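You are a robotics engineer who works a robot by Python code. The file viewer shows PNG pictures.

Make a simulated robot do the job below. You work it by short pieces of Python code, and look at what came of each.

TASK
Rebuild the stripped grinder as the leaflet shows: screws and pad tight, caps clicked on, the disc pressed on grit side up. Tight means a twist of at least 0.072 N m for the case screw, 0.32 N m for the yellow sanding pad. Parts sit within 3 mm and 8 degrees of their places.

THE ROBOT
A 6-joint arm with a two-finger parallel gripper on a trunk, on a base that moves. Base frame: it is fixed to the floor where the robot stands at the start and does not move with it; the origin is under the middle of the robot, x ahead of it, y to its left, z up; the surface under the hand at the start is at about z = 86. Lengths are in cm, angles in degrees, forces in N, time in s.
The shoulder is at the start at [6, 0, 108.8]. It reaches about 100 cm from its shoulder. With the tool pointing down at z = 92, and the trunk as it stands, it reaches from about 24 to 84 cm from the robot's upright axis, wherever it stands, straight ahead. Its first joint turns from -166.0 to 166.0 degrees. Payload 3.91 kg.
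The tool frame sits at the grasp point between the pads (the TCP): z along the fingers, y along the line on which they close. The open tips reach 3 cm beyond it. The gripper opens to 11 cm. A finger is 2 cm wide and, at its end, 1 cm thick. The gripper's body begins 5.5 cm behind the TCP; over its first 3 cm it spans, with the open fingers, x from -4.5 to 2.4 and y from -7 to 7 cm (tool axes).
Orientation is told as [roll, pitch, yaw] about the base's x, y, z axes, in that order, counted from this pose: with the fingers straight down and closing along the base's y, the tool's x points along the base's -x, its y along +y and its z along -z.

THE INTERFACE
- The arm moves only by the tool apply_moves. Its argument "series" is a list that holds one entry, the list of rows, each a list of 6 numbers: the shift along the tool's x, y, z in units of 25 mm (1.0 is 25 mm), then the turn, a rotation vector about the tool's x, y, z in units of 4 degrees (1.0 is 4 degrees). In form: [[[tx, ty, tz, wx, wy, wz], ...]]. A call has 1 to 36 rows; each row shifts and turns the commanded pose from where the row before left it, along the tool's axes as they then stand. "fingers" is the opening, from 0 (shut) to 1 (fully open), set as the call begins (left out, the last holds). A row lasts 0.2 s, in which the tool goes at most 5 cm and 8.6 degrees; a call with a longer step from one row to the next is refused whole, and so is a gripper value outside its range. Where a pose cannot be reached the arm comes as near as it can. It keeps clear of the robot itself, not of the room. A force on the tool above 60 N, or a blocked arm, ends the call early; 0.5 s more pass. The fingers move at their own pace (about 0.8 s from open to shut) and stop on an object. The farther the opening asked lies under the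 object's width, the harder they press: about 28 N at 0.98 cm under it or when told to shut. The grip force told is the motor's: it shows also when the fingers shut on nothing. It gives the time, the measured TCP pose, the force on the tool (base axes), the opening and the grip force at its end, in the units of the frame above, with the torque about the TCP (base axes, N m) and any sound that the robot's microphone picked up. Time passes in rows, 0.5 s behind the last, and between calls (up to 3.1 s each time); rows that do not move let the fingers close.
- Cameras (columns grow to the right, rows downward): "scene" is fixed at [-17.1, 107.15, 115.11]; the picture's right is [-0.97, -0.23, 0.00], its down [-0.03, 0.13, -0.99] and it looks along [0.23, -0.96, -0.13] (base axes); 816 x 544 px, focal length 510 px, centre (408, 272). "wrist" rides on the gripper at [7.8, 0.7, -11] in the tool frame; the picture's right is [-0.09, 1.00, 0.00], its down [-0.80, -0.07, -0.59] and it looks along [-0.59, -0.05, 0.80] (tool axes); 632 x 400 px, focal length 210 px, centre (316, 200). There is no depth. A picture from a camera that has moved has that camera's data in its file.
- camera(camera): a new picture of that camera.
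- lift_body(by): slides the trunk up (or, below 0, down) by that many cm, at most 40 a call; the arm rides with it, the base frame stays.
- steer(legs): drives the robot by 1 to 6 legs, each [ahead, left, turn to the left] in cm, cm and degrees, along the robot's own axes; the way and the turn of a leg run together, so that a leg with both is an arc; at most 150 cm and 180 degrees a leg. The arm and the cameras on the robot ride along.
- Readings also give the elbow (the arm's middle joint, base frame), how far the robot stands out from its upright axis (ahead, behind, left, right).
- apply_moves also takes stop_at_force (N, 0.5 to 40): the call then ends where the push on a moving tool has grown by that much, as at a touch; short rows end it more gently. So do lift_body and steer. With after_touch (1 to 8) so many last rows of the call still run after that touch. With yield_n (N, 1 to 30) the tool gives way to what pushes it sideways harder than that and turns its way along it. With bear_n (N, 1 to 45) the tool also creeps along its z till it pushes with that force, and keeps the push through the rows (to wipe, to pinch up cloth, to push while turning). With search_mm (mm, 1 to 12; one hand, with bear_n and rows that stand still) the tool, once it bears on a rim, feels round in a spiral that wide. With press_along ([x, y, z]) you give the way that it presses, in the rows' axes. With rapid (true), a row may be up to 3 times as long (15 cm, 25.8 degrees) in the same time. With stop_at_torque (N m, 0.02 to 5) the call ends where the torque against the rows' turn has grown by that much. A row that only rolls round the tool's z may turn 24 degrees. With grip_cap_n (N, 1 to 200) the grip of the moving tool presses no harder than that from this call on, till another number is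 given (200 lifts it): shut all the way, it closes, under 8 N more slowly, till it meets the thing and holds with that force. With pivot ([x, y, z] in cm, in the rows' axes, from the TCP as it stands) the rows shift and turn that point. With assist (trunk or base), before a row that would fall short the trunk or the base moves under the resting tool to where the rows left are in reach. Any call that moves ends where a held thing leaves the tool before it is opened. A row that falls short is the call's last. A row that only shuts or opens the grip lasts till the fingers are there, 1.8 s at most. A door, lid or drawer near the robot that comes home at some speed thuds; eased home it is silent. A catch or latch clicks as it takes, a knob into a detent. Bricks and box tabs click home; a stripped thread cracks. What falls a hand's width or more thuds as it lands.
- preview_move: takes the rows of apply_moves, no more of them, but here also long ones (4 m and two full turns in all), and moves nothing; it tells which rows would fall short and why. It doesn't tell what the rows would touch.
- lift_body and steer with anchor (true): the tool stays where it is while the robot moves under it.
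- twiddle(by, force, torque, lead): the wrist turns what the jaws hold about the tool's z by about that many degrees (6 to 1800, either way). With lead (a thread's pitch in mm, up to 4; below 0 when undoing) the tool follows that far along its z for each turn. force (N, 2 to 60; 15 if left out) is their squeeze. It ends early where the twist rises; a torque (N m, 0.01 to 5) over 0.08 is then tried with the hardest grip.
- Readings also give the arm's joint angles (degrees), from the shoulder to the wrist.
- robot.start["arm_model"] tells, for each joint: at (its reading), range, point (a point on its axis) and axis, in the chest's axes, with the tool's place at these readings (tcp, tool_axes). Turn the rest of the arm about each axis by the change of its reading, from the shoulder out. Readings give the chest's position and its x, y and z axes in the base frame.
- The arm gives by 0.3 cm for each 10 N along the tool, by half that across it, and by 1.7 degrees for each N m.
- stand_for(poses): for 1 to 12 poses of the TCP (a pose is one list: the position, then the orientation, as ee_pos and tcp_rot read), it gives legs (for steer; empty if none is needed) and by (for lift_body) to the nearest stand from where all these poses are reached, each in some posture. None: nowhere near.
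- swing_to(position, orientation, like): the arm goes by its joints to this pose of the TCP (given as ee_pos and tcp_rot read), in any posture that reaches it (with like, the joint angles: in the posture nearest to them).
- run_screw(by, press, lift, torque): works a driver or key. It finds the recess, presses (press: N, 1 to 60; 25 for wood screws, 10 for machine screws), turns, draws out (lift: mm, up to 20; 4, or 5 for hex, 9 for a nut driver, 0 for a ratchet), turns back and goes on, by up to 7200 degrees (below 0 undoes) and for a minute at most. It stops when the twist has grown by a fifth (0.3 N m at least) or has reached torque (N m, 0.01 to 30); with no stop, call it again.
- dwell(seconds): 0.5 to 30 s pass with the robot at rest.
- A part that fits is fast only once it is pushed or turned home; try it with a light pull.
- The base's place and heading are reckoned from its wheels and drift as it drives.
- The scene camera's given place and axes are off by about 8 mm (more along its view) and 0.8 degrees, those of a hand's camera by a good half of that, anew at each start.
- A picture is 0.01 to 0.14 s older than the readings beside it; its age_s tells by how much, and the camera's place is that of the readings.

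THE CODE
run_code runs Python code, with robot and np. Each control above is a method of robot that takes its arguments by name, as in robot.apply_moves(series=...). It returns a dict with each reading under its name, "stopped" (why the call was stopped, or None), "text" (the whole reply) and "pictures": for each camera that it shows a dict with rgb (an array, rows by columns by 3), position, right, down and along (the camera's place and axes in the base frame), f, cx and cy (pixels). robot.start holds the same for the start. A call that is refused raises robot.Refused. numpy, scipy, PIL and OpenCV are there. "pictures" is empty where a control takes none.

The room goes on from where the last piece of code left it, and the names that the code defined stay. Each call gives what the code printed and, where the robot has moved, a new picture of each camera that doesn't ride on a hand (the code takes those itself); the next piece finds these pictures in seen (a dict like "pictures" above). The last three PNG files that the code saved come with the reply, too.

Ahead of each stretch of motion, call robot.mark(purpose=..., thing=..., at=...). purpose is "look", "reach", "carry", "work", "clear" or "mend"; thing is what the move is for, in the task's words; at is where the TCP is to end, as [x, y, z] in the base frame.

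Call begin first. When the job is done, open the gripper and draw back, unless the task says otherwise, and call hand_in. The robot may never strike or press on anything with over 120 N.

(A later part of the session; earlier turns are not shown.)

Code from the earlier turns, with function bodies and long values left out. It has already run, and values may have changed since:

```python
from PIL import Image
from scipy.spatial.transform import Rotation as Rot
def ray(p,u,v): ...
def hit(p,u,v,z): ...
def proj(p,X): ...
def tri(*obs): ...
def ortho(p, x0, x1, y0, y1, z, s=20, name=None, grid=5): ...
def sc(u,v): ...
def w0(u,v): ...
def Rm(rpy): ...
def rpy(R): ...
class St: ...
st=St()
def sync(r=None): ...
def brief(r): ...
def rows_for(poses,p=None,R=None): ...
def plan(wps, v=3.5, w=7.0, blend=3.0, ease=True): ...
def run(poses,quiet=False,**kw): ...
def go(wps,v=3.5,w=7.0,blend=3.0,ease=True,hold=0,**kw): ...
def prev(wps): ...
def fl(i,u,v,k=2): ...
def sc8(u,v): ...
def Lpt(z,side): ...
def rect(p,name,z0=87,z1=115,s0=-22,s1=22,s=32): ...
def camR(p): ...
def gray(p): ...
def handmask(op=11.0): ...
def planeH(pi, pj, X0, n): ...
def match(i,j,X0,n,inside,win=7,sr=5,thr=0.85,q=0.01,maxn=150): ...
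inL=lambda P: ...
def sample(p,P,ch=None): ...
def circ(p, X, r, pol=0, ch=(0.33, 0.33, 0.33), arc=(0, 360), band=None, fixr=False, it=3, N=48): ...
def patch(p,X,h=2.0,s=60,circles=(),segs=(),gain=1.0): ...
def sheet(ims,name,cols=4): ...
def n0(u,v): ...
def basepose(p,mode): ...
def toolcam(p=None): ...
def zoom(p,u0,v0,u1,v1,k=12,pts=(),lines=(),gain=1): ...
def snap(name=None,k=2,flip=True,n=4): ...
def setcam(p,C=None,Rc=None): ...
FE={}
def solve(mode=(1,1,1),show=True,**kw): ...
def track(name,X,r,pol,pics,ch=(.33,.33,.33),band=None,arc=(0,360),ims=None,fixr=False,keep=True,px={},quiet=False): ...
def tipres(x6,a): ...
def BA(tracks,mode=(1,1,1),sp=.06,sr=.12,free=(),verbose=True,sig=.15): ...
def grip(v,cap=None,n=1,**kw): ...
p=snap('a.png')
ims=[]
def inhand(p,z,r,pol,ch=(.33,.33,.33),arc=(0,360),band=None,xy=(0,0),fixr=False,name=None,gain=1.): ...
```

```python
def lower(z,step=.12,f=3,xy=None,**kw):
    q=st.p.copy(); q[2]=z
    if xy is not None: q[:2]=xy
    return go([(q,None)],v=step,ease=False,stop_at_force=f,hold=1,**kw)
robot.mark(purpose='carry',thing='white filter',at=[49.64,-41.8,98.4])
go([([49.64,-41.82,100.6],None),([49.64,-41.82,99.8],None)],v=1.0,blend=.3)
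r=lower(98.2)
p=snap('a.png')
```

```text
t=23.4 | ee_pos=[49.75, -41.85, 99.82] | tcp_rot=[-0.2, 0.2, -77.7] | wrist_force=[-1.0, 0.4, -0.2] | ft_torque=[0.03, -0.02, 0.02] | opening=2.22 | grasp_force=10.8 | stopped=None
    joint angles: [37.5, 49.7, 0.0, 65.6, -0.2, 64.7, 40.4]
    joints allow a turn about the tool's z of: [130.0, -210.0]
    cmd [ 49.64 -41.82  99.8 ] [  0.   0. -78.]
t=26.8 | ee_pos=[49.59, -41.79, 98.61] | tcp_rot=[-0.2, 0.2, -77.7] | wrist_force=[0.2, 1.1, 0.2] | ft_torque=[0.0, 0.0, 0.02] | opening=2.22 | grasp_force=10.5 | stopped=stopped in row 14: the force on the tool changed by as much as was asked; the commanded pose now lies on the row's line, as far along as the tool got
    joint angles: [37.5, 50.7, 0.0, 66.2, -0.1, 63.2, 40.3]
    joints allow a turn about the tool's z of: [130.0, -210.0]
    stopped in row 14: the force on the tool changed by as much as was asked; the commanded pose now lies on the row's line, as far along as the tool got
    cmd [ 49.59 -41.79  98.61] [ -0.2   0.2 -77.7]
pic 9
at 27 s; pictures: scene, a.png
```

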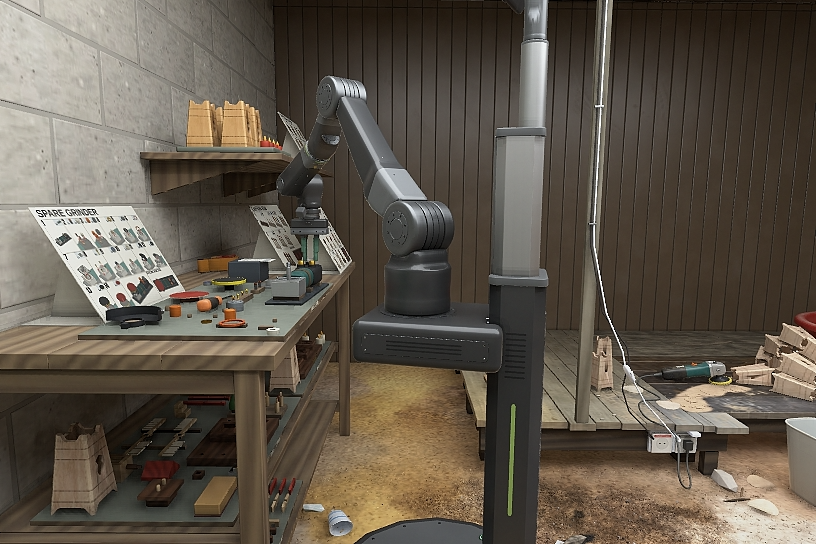

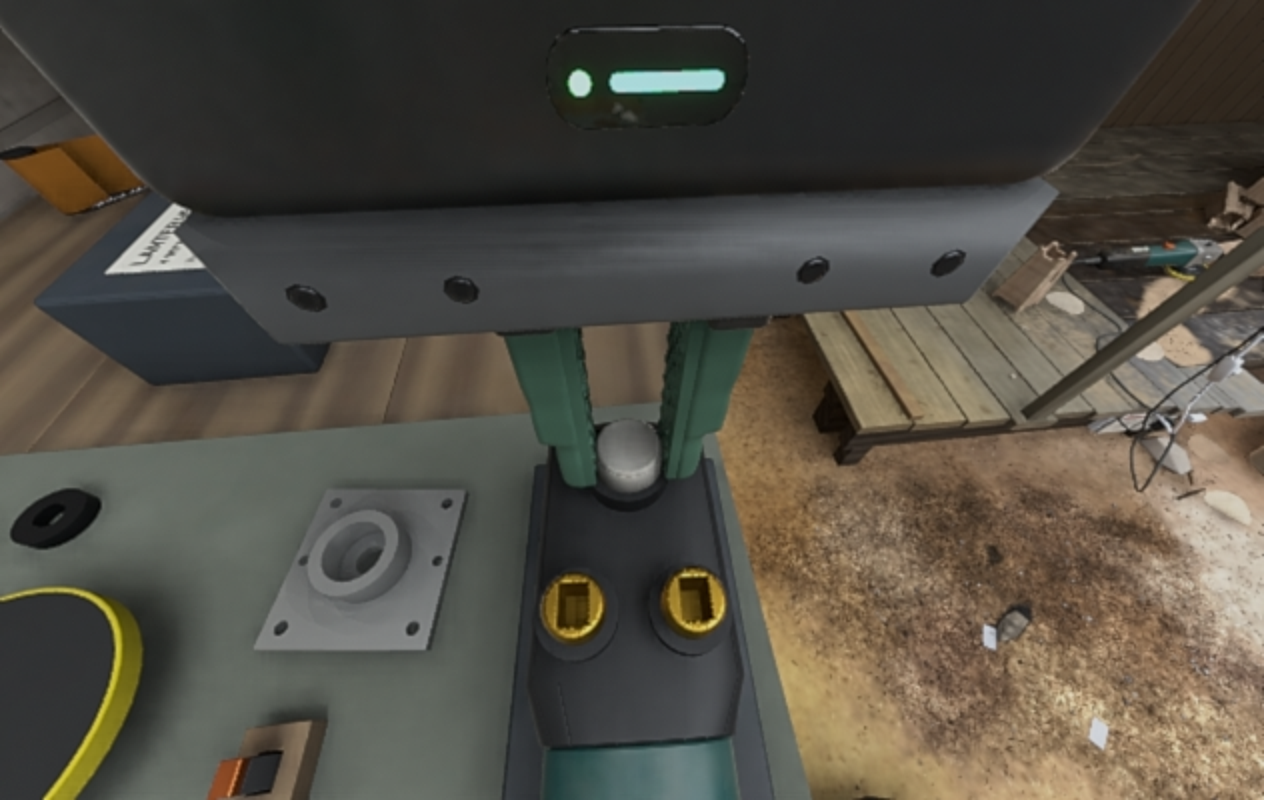

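```python
def run(poses,quiet=False,**kw):
    for i in range(0,len(poses),36):
        ch=poses[i:i+36]; p0,R0_=st.p.copy(),st.R.copy()
        r=robot.apply_moves(series=[rows_for(ch)],**kw); st.last=r
        if any(k in kw for k in('bear_n','yield_n')): sync(r)
        elif r['stopped']:
            if "on the row's line" in r['stopped']:
                e=np.array(r['ee_pos']); best=None; pts=[(p0,R0_)]+list(ch)
                for (a,Ra),(b,Rb) in zip(pts[:-1],pts[1:]):
                    L=(b-a)@(b-a)
                    if L<1e-10: continue
                    t=np.clip((e-a)@(b-a)/L,0,1); q=a+t*(b-a); dd=np.linalg.norm(q-e)
                    if best is None or dd<best[0]: best=(dd,q,Ra@Rot.from_rotvec(t*Rot.from_matrix(Ra.T@Rb).as_rotvec()).as_matrix())
                if best: st.p,st.R=best[1],best[2]
                else: sync(r)
            else: sync(r)
        else: st.p,st.R=ch[-1][0].copy(),ch[-1][1].copy()
        if r['stopped']: break
    if not quiet: brief(r); print('    cmd',st.p,rpy(st.R))
    return r
def brief(r):
    ks=['t','ee_pos','tcp_rot','wrist_force','ft_torque','opening','grasp_force']
    print(' | '.join(f'{k}={r.get(k)}' for k in ks))
    txt=r['text']
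    for l in txt.split('\n'):
        if not l.startswith(('t:','ee_pos','tcp_rot','wrist_force','ft_torque','opening','grasp_force','elbow','trunk travel','robot x','stands out','chest','joint angles','joints allow')): print('   ',l)
    if r.get('stopped') and r['stopped'] not in txt: print('    STOP',r['stopped'])
st.p=np.array([49.64,-41.82,98.6]); st.R=Rm([0,0,-78]); st.pics[9]['cp']=st.p.copy(); st.pics[9]['cR']=st.R.copy(); setcam(st.pics[9])
for n,px in[('c_nl',(412,629)),('c_nr',(446,504)),('c_fl',(280,628))]: track(n,FE[n],.25,1,[9],band=.15)
for n in('hold_f','hold_n'): track(n,FE[n],.85,-1,[5,8,9],ch=(.6,.4,-1),band=.15)
solve(show=False); print(FE['hold_f'],FE['hold_n'])
def rectsegs(C,a,b,yaw):
    u=np.array([np.cos(np.radians(yaw)),np.sin(np.radians(yaw)),0]);v=np.array([-u[1],u[0],0]); c=[np.array(C)+i*a/2*u+j*b/2*v for i,j in((1,1),(1,-1),(-1,-1),(-1,1))]
    return [(c[i],c[(i+1)%4]) for i in range(4)]
ims=[patch(st.pics[i],FE[n],h=1.2,s=130,segs=rectsegs(FE[n],.85,1.15,9.5),gain=1.3) for n in('hold_f','hold_n') for i in(5,8,9)]
sheet(ims,'a.png',3)
ims=[]
for i in(1,5,6,7,8,9):
    u,v=proj(st.pics[i],[60.6,-28.5,89.5]).astype(int); u0=max(u-30,0);v0=max(v-32,0); ims.append(zoom(st.pics[i],u0,v0,u0+60,v0+64,7,gain=1.5))
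sheet(ims,'b.png',3)
```

```text
c_nl 9 [ 58.636 -36.356  87.658] 0.277 0.006
c_nr 9 [ 59.365 -42.189  87.614] 0.271 0.004
c_fl 9 [ 64.429 -35.661  87.685] 0.28 0.006
hold_f 5 [ 50.52  -36.746  95.878] 0.869 0.01
hold_f 8 [ 50.521 -36.75   95.878] 0.844 0.009
hold_f 9 [ 50.543 -36.766  95.878] 0.849 0.011
hold_n 5 [ 47.13  -37.306  95.939] 0.864 0.01
hold_n 8 [ 47.13  -37.316  95.939] 0.835 0.005
hold_n 9 [ 47.119 -37.335  95.939] 0.831 0.007
mode (1, 1, 1) cost 75.4 med px 0.039 tips [-0.022  0.101 -0.011] [-0.  -0.2  0.1  0.   0.  -0.  -0.4 -0.5 -0.  -0.  -0.   0.3  0.2  0.2]
 dt [-0.502 -0.092  0.773] +- [0.037 0.026 0.06 ] dr [ 0.214 -0.047  0.222] +- [0.072 0.096 0.082]
[ 50.52  -36.748  95.919] [ 47.129 -37.305  96.018]
at 27 s; pictures: a.png, b.png
```

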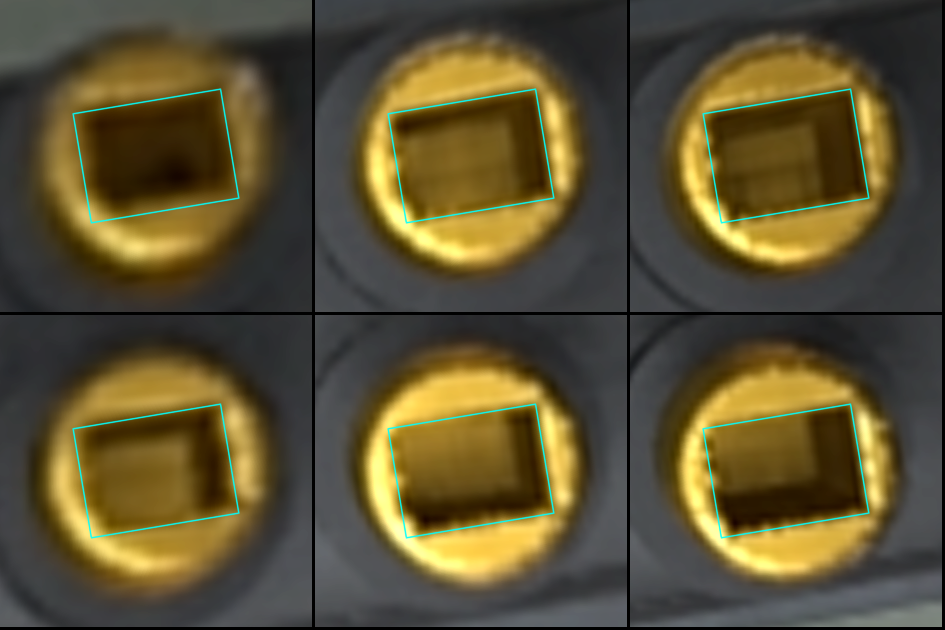

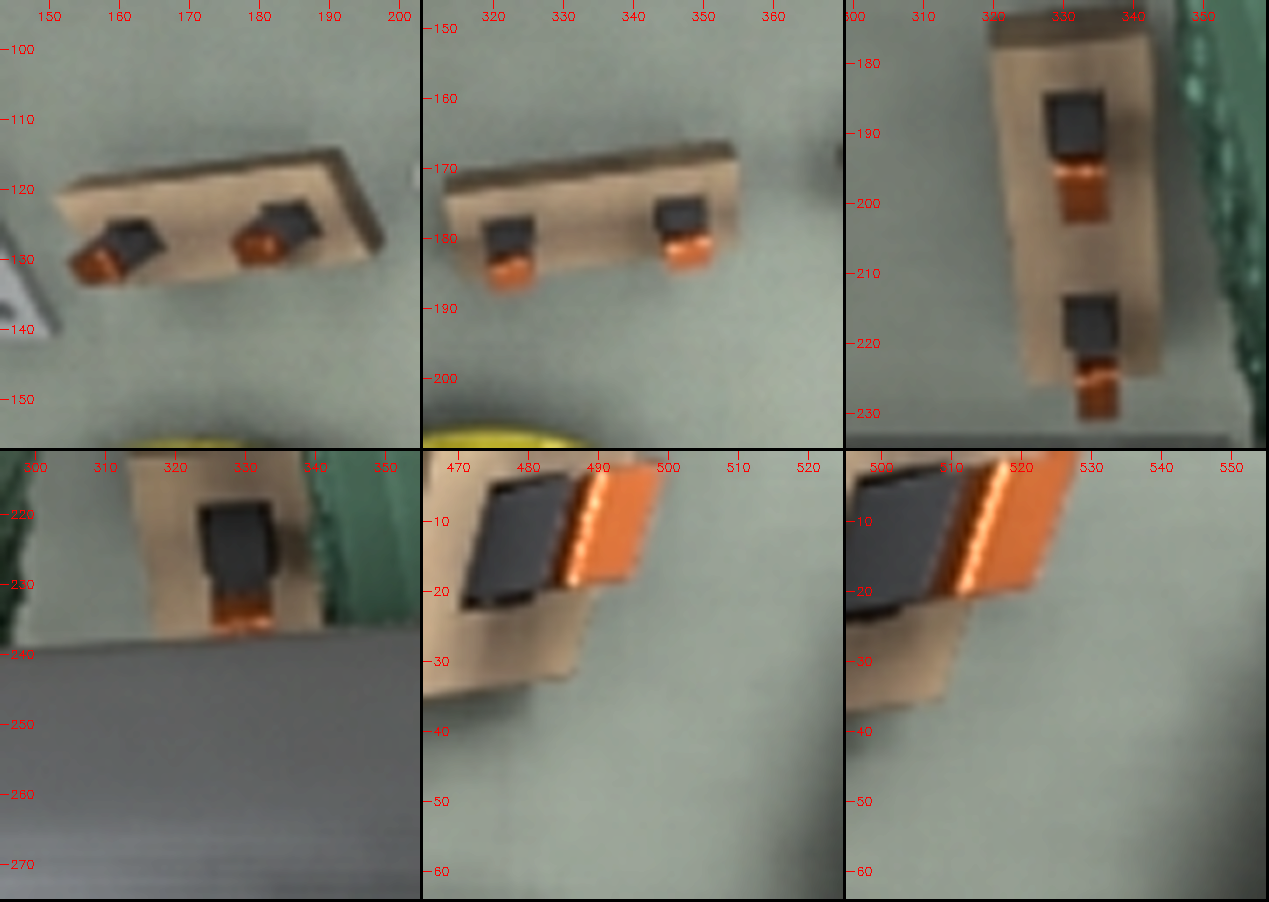

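```python
P_=st.pics
bA,e=tri((P_[1],180,128.3),(P_[5],347.7,182.2),(P_[6],332.8,199.2),(P_[8],492.2,10.6)); print(bA,e)
bB,e=tri((P_[1],156.2,131),(P_[5],322.5,185.7),(P_[6],335,227.8)); print(bB,e)
robot.mark(purpose='clear',thing='white filter',at=[49.64,-41.82,101.5])
grip(0.27)
robot.mark(purpose='reach',thing='carbon brush',at=[bB[0],bB[1],96])
go([([49.64,-41.82,102],None),([57,-34,102],None),([bB[0],bB[1],96],[0,0,-78])],v=3,blend=2.5)
p=snap('a.png')
ims=[patch(P_[i],b,h=1.2,s=130,segs=rectsegs(b,.65,.95,12),gain=1.3) for b in(bA,bB) for i in(5,6,10)]
sheet(ims,'b.png',3)
```

```text
[ 61.71  -28.763  88.483] [array([-3.1,  0.9]), array([-10.5,  -1. ]), array([5.6, 1.9]), array([  5.5, -38.7])]
[ 61.631 -31.236  90.157] [array([-0.1,  0.5]), array([ 0.1, -0.5]), array([-0. , -0.1])]
t=27.6 | ee_pos=[49.81, -41.83, 98.67] | tcp_rot=[-0.2, 0.2, -77.7] | wrist_force=[0.3, 0.1, -0.1] | ft_torque=[0.05, -0.02, 0.03] | opening=2.92 | grasp_force=0.1
    mean force: [0.29, 0.51, -0.22]
t=30.1 | ee_pos=[61.57, -31.21, 95.95] | tcp_rot=[-0.2, 0.2, -77.7] | wrist_force=[0.5, -0.8, -0.9] | ft_torque=[0.01, 0.0, 0.03] | opening=2.92 | grasp_force=0.1
    cmd [ 61.631 -31.236  96.   ] [  0.   0. -78.]
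pic 10
at 30 s; pictures: scene, a.png, b.png
```

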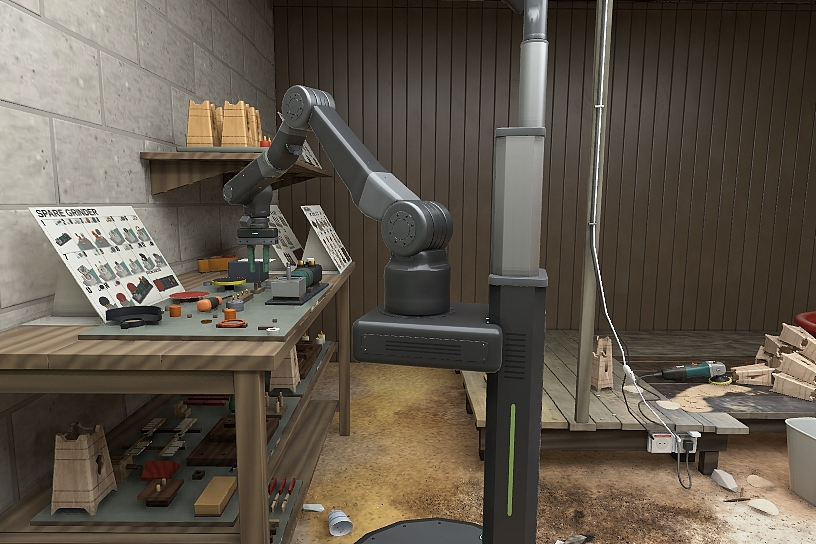

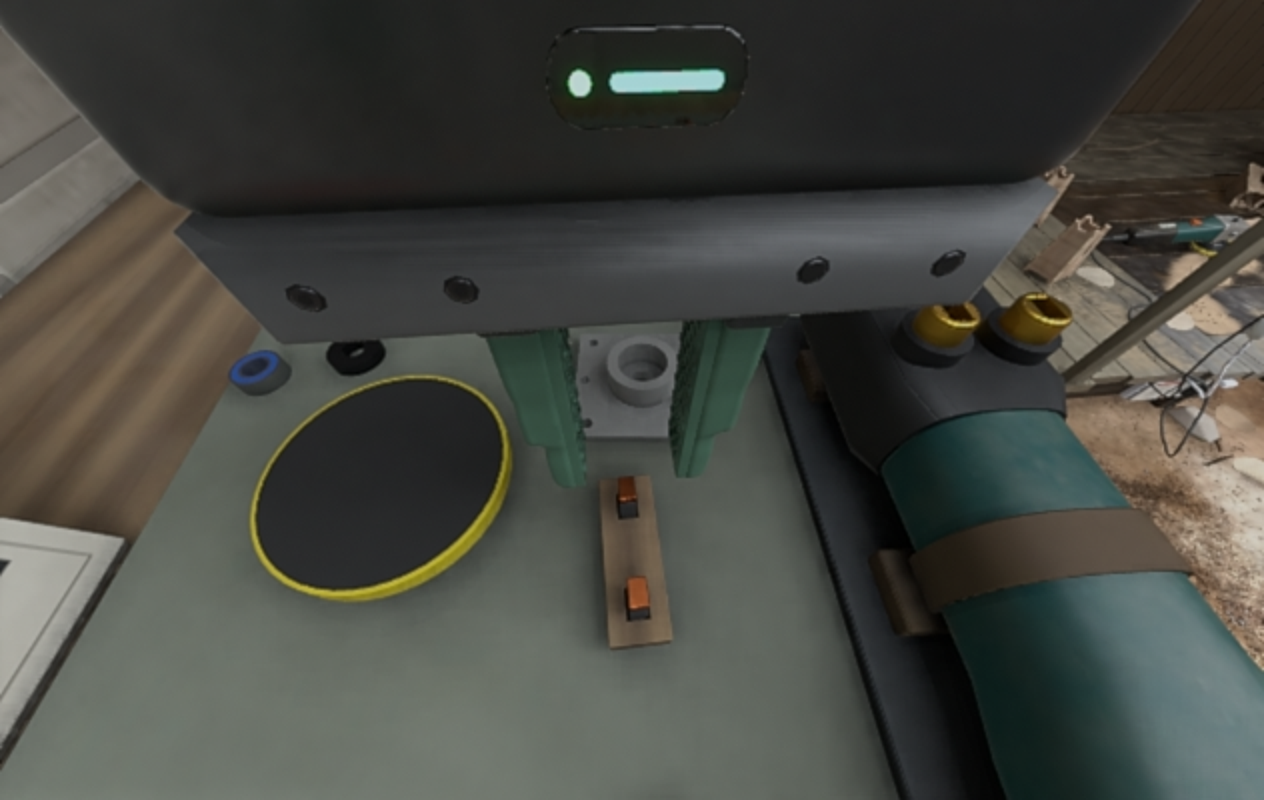

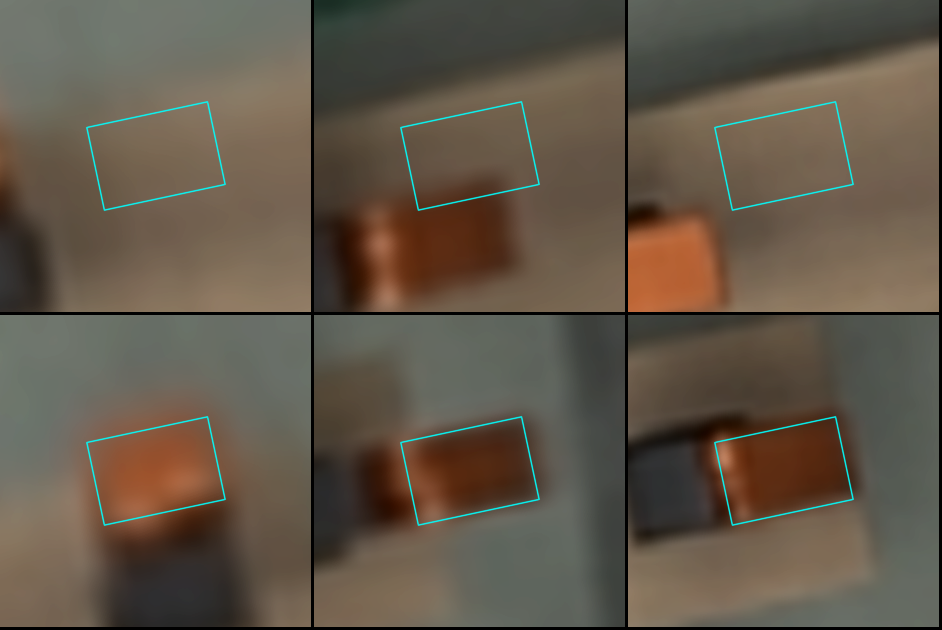

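```python
bB,e=tri((P_[1],156.2,131),(P_[5],322.5,185.7),(P_[6],335,227.8),(P_[8],492.2,10.6),fl(10,626.5,485.5)); print(bB,e)
bA,e=tri((P_[1],180,128.3),(P_[5],347.7,182.2),(P_[6],332.8,199.2),fl(10,637.5,590)); print(bA,e)
ims=[patch(P_[i],b,h=1.2,s=130,segs=rectsegs(b,.65,.95,12),gain=1.3) for b in(bA,bB) for i in(5,6,10)]
sheet(ims,'b.png',3)
robot.mark(purpose='reach',thing='carbon brush',at=[bB[0],bB[1],92.15])
go([([bB[0],bB[1],92.15],None)],v=1.3)
grip(0,cap=15)
p=snap('a.png')
```

```text
[ 61.646 -31.247  90.181] [array([-0.2,  0.6]), array([ 0. , -0.3]), array([0.1, 0.1]), array([-0.4,  0.8]), array([-0.5, -1.3])]
[ 60.769 -27.389  90.035] [array([-0.7,  0.4]), array([-0.2, -0.2]), array([ 0.2, -0.6]), array([-0.4, -1.1])]
t=31.4 | ee_pos=[61.57, -31.25, 92.11] | tcp_rot=[-0.4, 0.2, -77.9] | wrist_force=[0.2, -0.8, 0.0] | ft_torque=[-0.01, -0.01, 0.02] | opening=2.92 | grasp_force=0.0
    cmd [ 61.646 -31.247  92.15 ] [  0.   0. -78.]
t=33.0 | ee_pos=[61.51, -31.2, 92.14] | tcp_rot=[0.0, 0.1, -77.8] | wrist_force=[0.0, -1.1, -0.1] | ft_torque=[-0.02, 0.01, 0.01] | opening=0.64 | grasp_force=14.4
    mean force: [0.26, -0.12, -0.03]
pic 11
at 33 s; pictures: scene, b.png, a.png
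```

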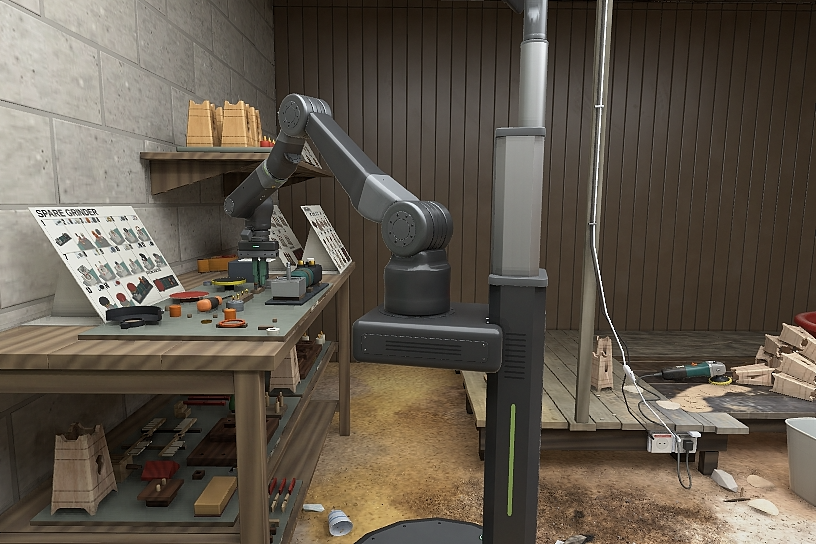

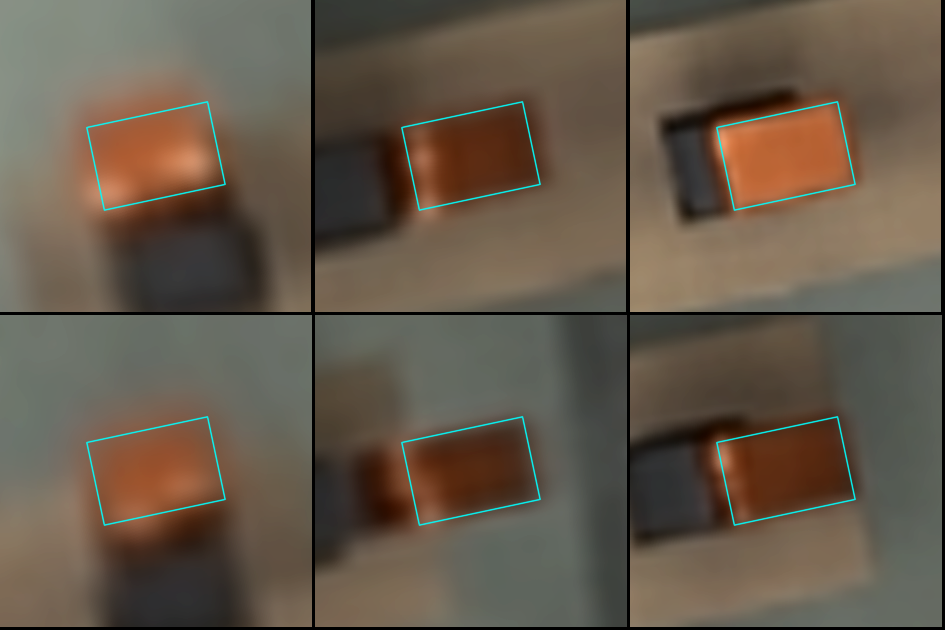

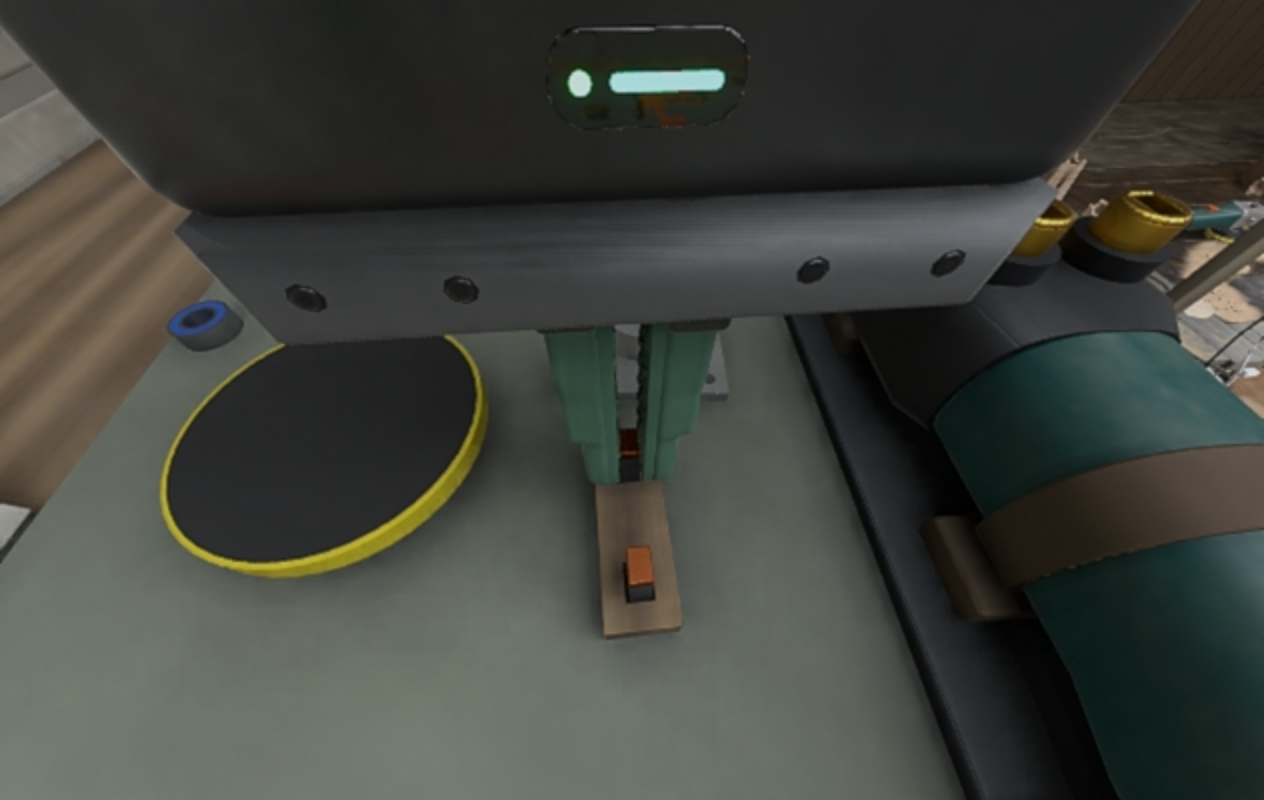

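```python
Hn=FE['hold_n'].copy();Hf=FE['hold_f'].copy()
robot.mark(purpose='carry',thing='carbon brush',at=[Hn[0],Hn[1],102])
go([([bB[0],bB[1],98],None),([58,-33,104],None),([Hn[0]+1.5,Hn[1],103.5],[0,0,-80.5]),([Hn[0],Hn[1],102],None)],v=2.6,blend=2.5)
p=snap('a.png')
Image.fromarray(zoom(p,285,95,375,195,10,gain=1.8)).save('b.png')
```

```text
t=35.8 | ee_pos=[47.19, -37.37, 102.1] | tcp_rot=[0.0, 0.1, -80.2] | wrist_force=[0.4, 0.1, -0.2] | ft_torque=[-0.01, -0.02, -0.03] | opening=0.63 | grasp_force=13.8
    cmd [ 47.129 -37.305 102.   ] [  0.    0.  -80.5]
pic 12
at 36 s; pictures: scene, a.png, b.png
```

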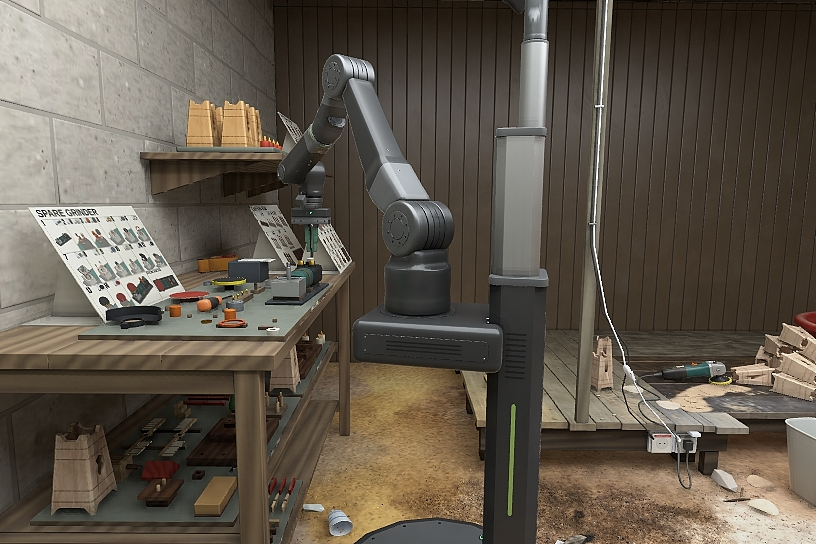

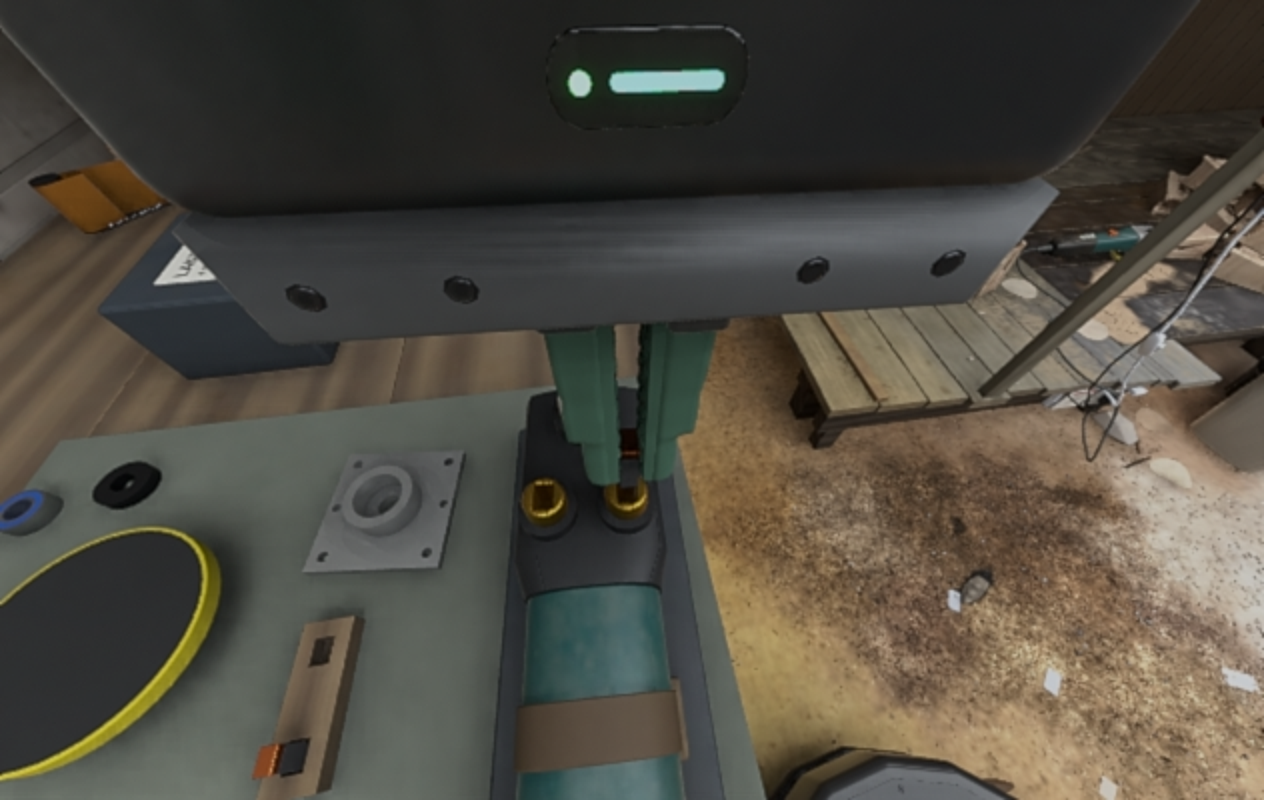

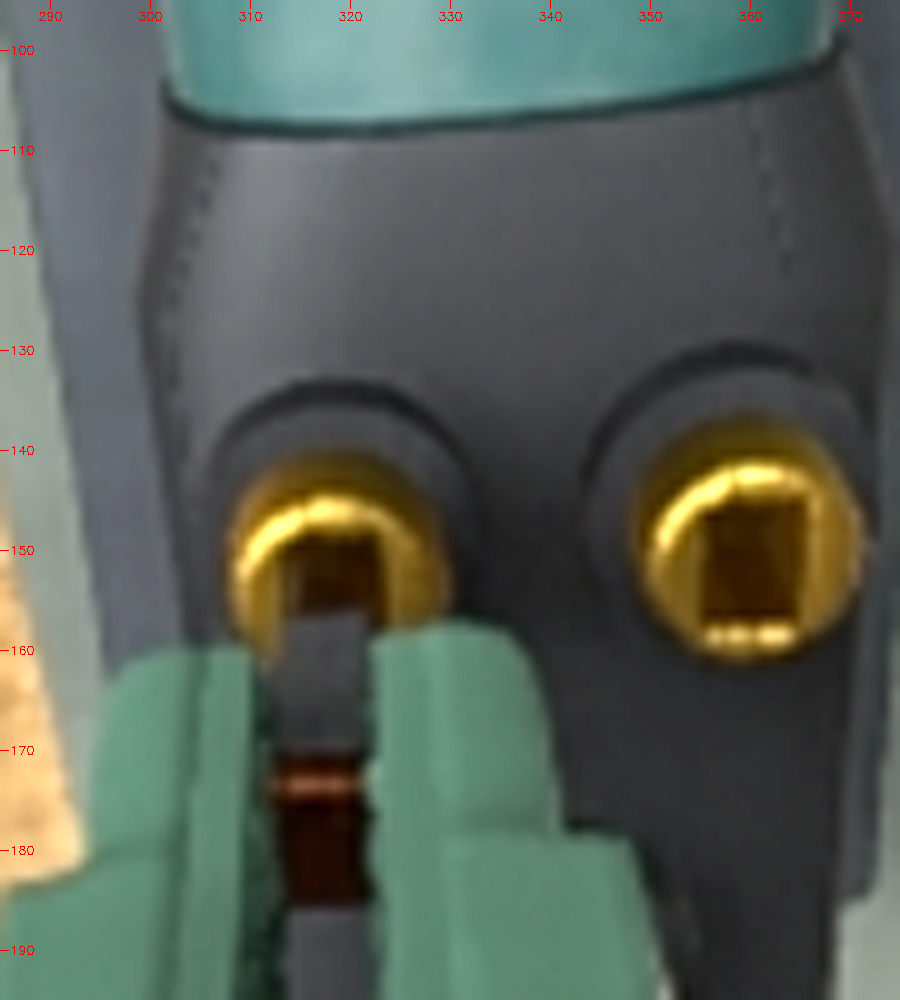

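```python
tc=toolcam()
def th(u,v,ax,val):
    o,d=ray(tc,u,v); return o+d*(val-o[ax])/d[ax]
print('top far',th(317.3,185.6,2,2.0),'top near',th(317,173,2,2.0))
for z in(4.4,4.6,4.8,5.0): print('bottom near',th(317.3,156.2,2,z))
p=P_[12]
for n in('c_nl','c_nr','c_fl'): track(n,FE[n],.25,1,[12],band=.15)
solve(show=False); print(p['tp']-p['cp'],rpy(p['tR']))
print('slot near edge',hit(p,317.9,148.7,95.97)-Hn,'other slot',hit(p,360.3,144.6,95.97)-Hf,hit(p,359.6,157.2,95.97)-Hf)
sheet([patch(p,b,h=1.2,s=130,segs=rectsegs(b,.85,1.15,9.5),gain=1.5) for b in(Hn,Hf)],'a.png')
print('slot in tool',p['tR'].T@(Hn-p['tp']))
```

```text
top far [-0.505 -0.059  2.   ] top near [0.479 0.008 2.   ]
bottom near [0.564 0.039 4.4  ]
bottom near [0.471 0.031 4.6  ]
bottom near [0.379 0.024 4.8  ]
bottom near [0.287 0.016 5.   ]
c_nl 12 [ 58.643 -36.426  87.679] 0.272 0.005
c_nr 12 [ 59.375 -42.23   87.638] 0.27 0.005
c_fl 12 [ 64.409 -35.737  87.701] 0.281 0.005
mode (1, 1, 1) cost 76.4 med px 0.039 tips [-0.022  0.102 -0.012] [-0.  -0.2  0.1  0.   0.  -0.  -0.4 -0.5 -0.  -0.  -0.   0.3  0.2  0.2]
 dt [-0.504 -0.092  0.768] +- [0.037 0.026 0.059] dr [ 0.222 -0.031  0.211] +- [0.07  0.094 0.081]
[-0.055 -0.011  0.018] [ -0.018   0.136 -80.274]
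slot near edge [-0.057  0.468 -0.048] other slot [-0.076  0.529  0.051] [ 0.088 -0.557  0.051]
slot in tool [-0.013  0.058  6.   ]
at 36 s; pictures: a.png
```

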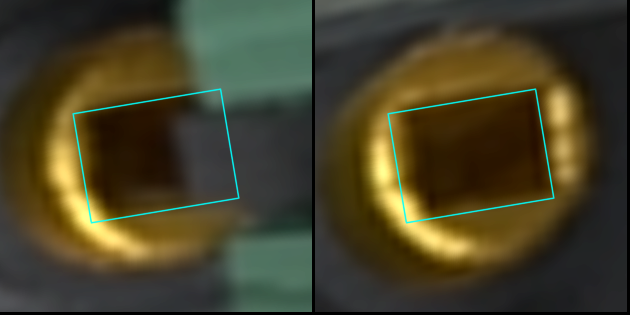

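```python
q=st.p+st.R@np.array([-0.03,0.03,0])
robot.mark(purpose='carry',thing='carbon brush',at=[q[0],q[1],99.05])
ps=plan([([q[0],q[1],100.9],None)],v=.5,ease=False); 
ps+=[(np.array([q[0],q[1],z]),st.R) for z in np.arange(100.75,99.0,-.14)]; ps+=[ps[-1]]
r=run(ps,stop_at_force=3)
p=snap('a.png')
Image.fromarray(zoom(p,285,115,375,215,10,gain=1.8)).save('b.png')
```

```text
t=39.8 | ee_pos=[47.29, -37.49, 99.18] | tcp_rot=[0.0, 0.1, -80.2] | wrist_force=[0.9, -0.2, -0.4] | ft_torque=[0.0, 0.02, 0.01] | opening=0.63 | grasp_force=14.0
    stopped in row 17: the force on the tool changed by as much as was asked; the commanded pose now lies on the row's line, as far along as the tool got
    cmd [ 47.163 -37.329  99.18 ] [  0.    0.  -80.5]
pic 13
at 40 s; pictures: scene, a.png, b.png
```

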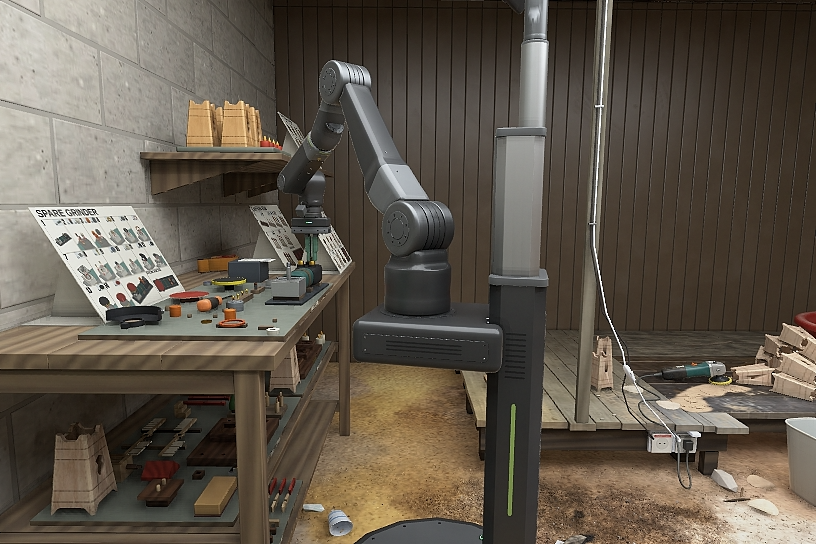

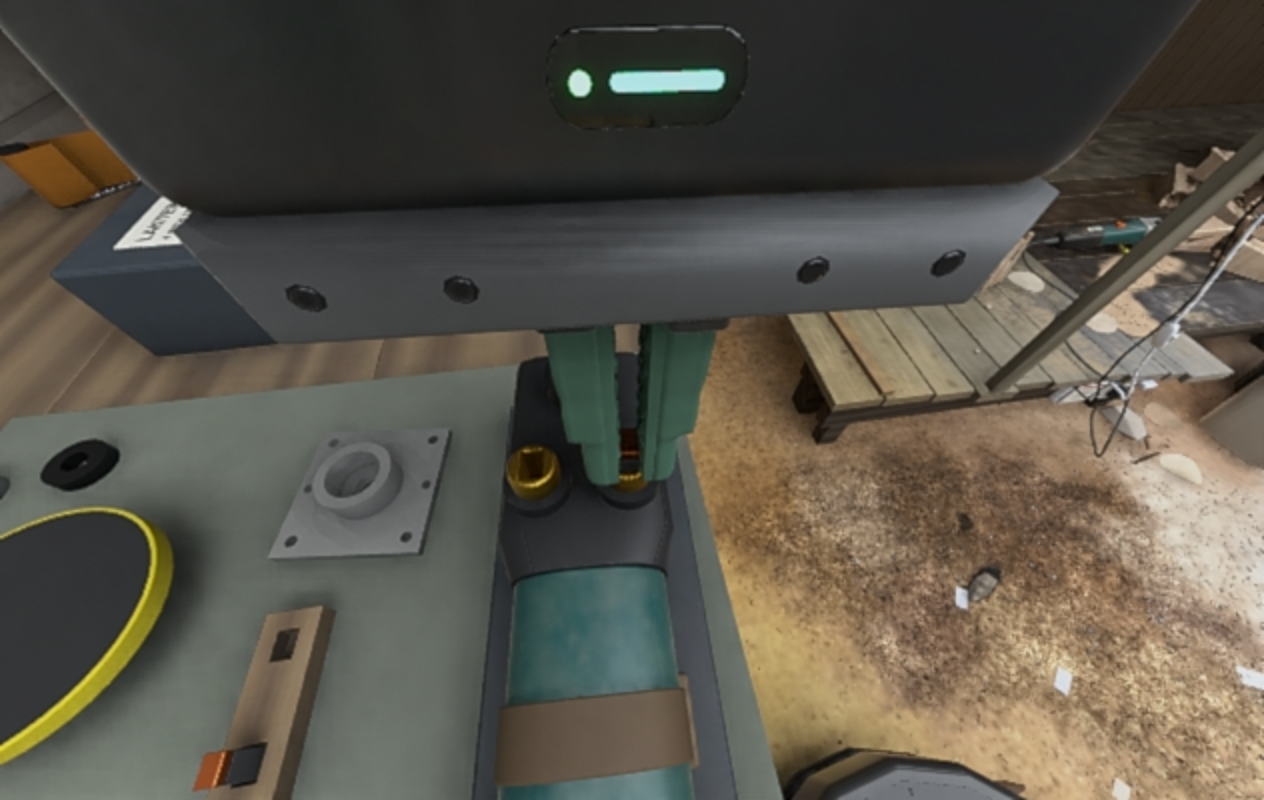

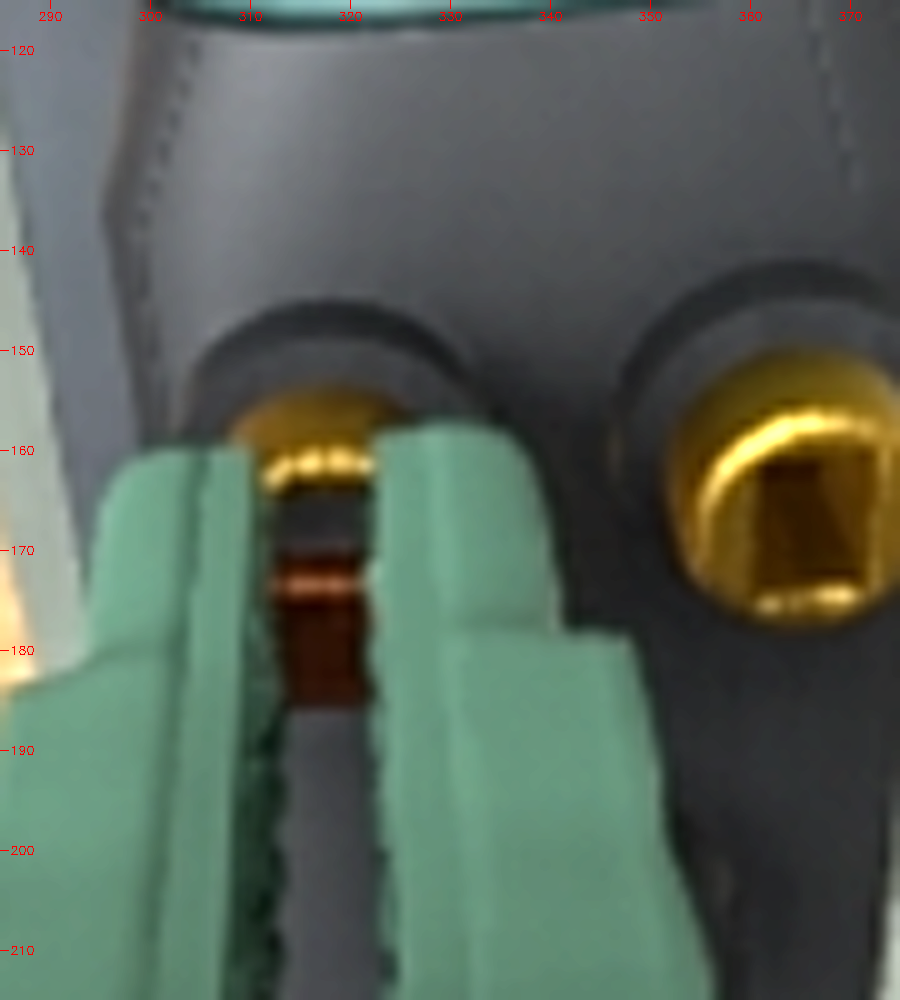

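```python
robot.mark(purpose='clear',thing='carbon brush',at=[st.p[0],st.p[1],102])
grip(0.16)
robot.mark(purpose='reach',thing='carbon brush',at=[bA[0],bA[1],95])
go([([st.p[0],st.p[1],103],None),([57,-30,102],[0,0,-78]),([bA[0],bA[1],97.5],None),([bA[0],bA[1],95],None)],v=3,blend=2)
p=snap('a.png')
b,e=tri((P_[1],180,128.3),(P_[5],347.7,182.2),(P_[6],332.8,199.2),fl(10,637.5,590),fl(11,639.5,564.5),fl(12,266,761),fl(13,211,770)); print(b,e)
sheet([patch(P_[i],b,h=1.2,s=130,segs=rectsegs(b,.65,.95,12),gain=1.3) for i in(10,11,12,14)],'b.png')
print(p['tR'].T@(b-p['tp']))
```

```text
t=40.5 | ee_pos=[47.3, -37.35, 99.19] | tcp_rot=[-0.1, 0.2, -80.2] | wrist_force=[-1.2, 0.1, -0.5] | ft_torque=[0.02, -0.01, 0.06] | opening=1.73 | grasp_force=0.1
    mean force: [0.04, 0.17, 0.36]
t=43.1 | ee_pos=[60.81, -27.34, 95.02] | tcp_rot=[-0.2, 0.4, -77.9] | wrist_force=[-0.2, 0.0, -0.2] | ft_torque=[0.02, 0.01, -0.04] | opening=1.73 | grasp_force=0.0
    cmd [ 60.769 -27.389  95.   ] [  0.   0. -78.]
pic 14
[ 60.77  -27.346  90.119] [array([-0.6,  0.6]), array([0.1, 0.1]), array([ 0.3, -0.5]), array([-0.3, -1.5]), array([-0.4,  0.4]), array([-0.9,  0.9]), array([-0.9,  0.2])]
[-0.042  0.016  4.834]
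at 43 s; pictures: scene, a.png, b.png
```

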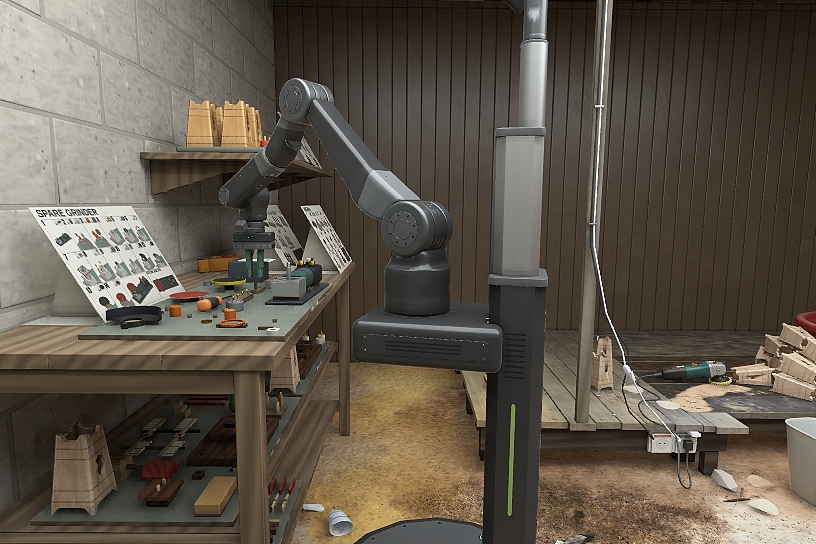

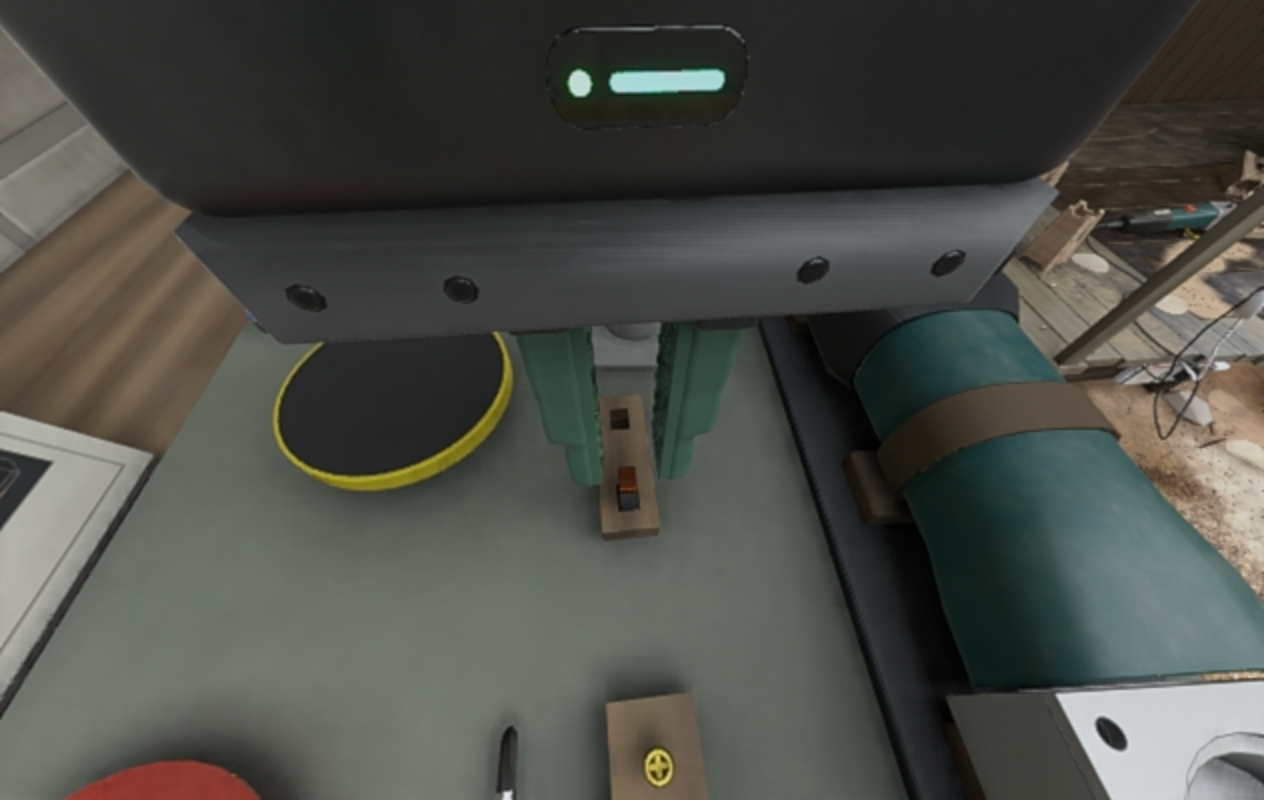

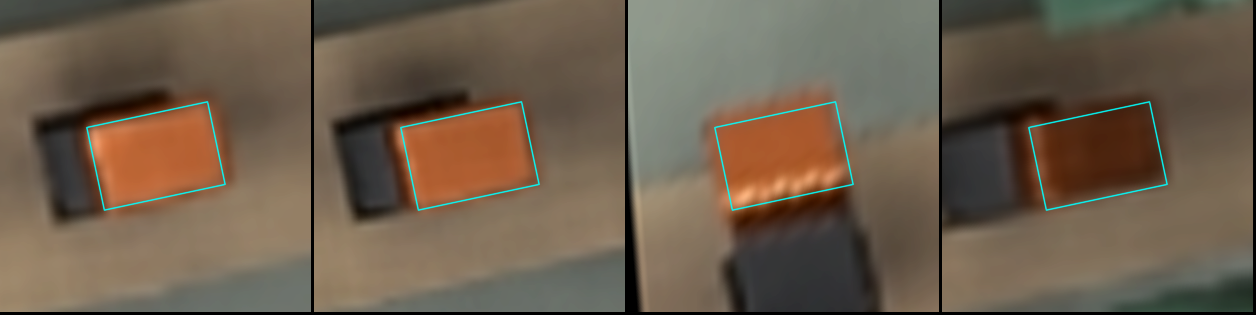

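```python
bA=b
robot.mark(purpose='reach',thing='carbon brush',at=[bA[0],bA[1],92.25])
go([([bA[0],bA[1],92.25],None)],v=1.3,quiet=True)
grip(0,cap=15)
robot.mark(purpose='carry',thing='carbon brush',at=[Hf[0],Hf[1],102])
go([([bA[0],bA[1],98],None),([57,-31,103.5],None),([Hf[0]+1.5,Hf[1]+1,103.5],[0,0,-80.5]),([Hf[0]+.03,Hf[1]-.02,102],None)],v=2.6,blend=2.5)
p=snap('a.png')
Image.fromarray(zoom(p,255,115,345,205,10,gain=1.8)).save('b.png')
for n in('c_nl','c_nr','c_fl'): track(n,FE[n],.25,1,[15],band=.15)
solve(show=False); print(p['tp']-p['cp'],rpy(p['tR'])); print('slot in tool',p['tR'].T@(Hf-p['tp']))
```

```text
t=45.6 | ee_pos=[60.89, -27.27, 92.21] | tcp_rot=[-0.1, -0.1, -77.8] | wrist_force=[-0.3, -0.2, 0.3] | ft_torque=[0.0, 0.01, -0.05] | opening=0.61 | grasp_force=23.1
    mean force: [-0.03, 0.17, 0.14]
t=48.2 | ee_pos=[50.56, -36.78, 101.97] | tcp_rot=[0.0, 0.2, -79.9] | wrist_force=[0.6, 0.3, 0.0] | ft_torque=[0.01, 0.01, -0.02] | opening=0.61 | grasp_force=23.7
    cmd [ 50.55  -36.768 102.   ] [  0.    0.  -80.5]
pic 15
c_nl 15 [ 58.622 -36.397  87.685] 0.272 0.007
c_nr 15 [ 59.316 -42.189  87.653] 0.277 0.013
c_fl 15 [ 64.399 -35.713  87.707] 0.274 0.006
mode (1, 1, 1) cost 76.8 med px 0.039 tips [-0.021  0.102 -0.011] [-0.  -0.2  0.2  0.   0.1 -0.  -0.4 -0.5 -0.  -0.  -0.   0.3  0.2  0.2]
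 dt [-0.504 -0.092  0.767] +- [0.037 0.026 0.059] dr [ 0.228 -0.029  0.207] +- [0.069 0.092 0.081]
[-0.039 -0.032 -0.018] [ -0.008   0.129 -80.048]
slot in tool [0.036 0.019 6.063]
at 48 s; pictures: scene, a.png, b.png
```

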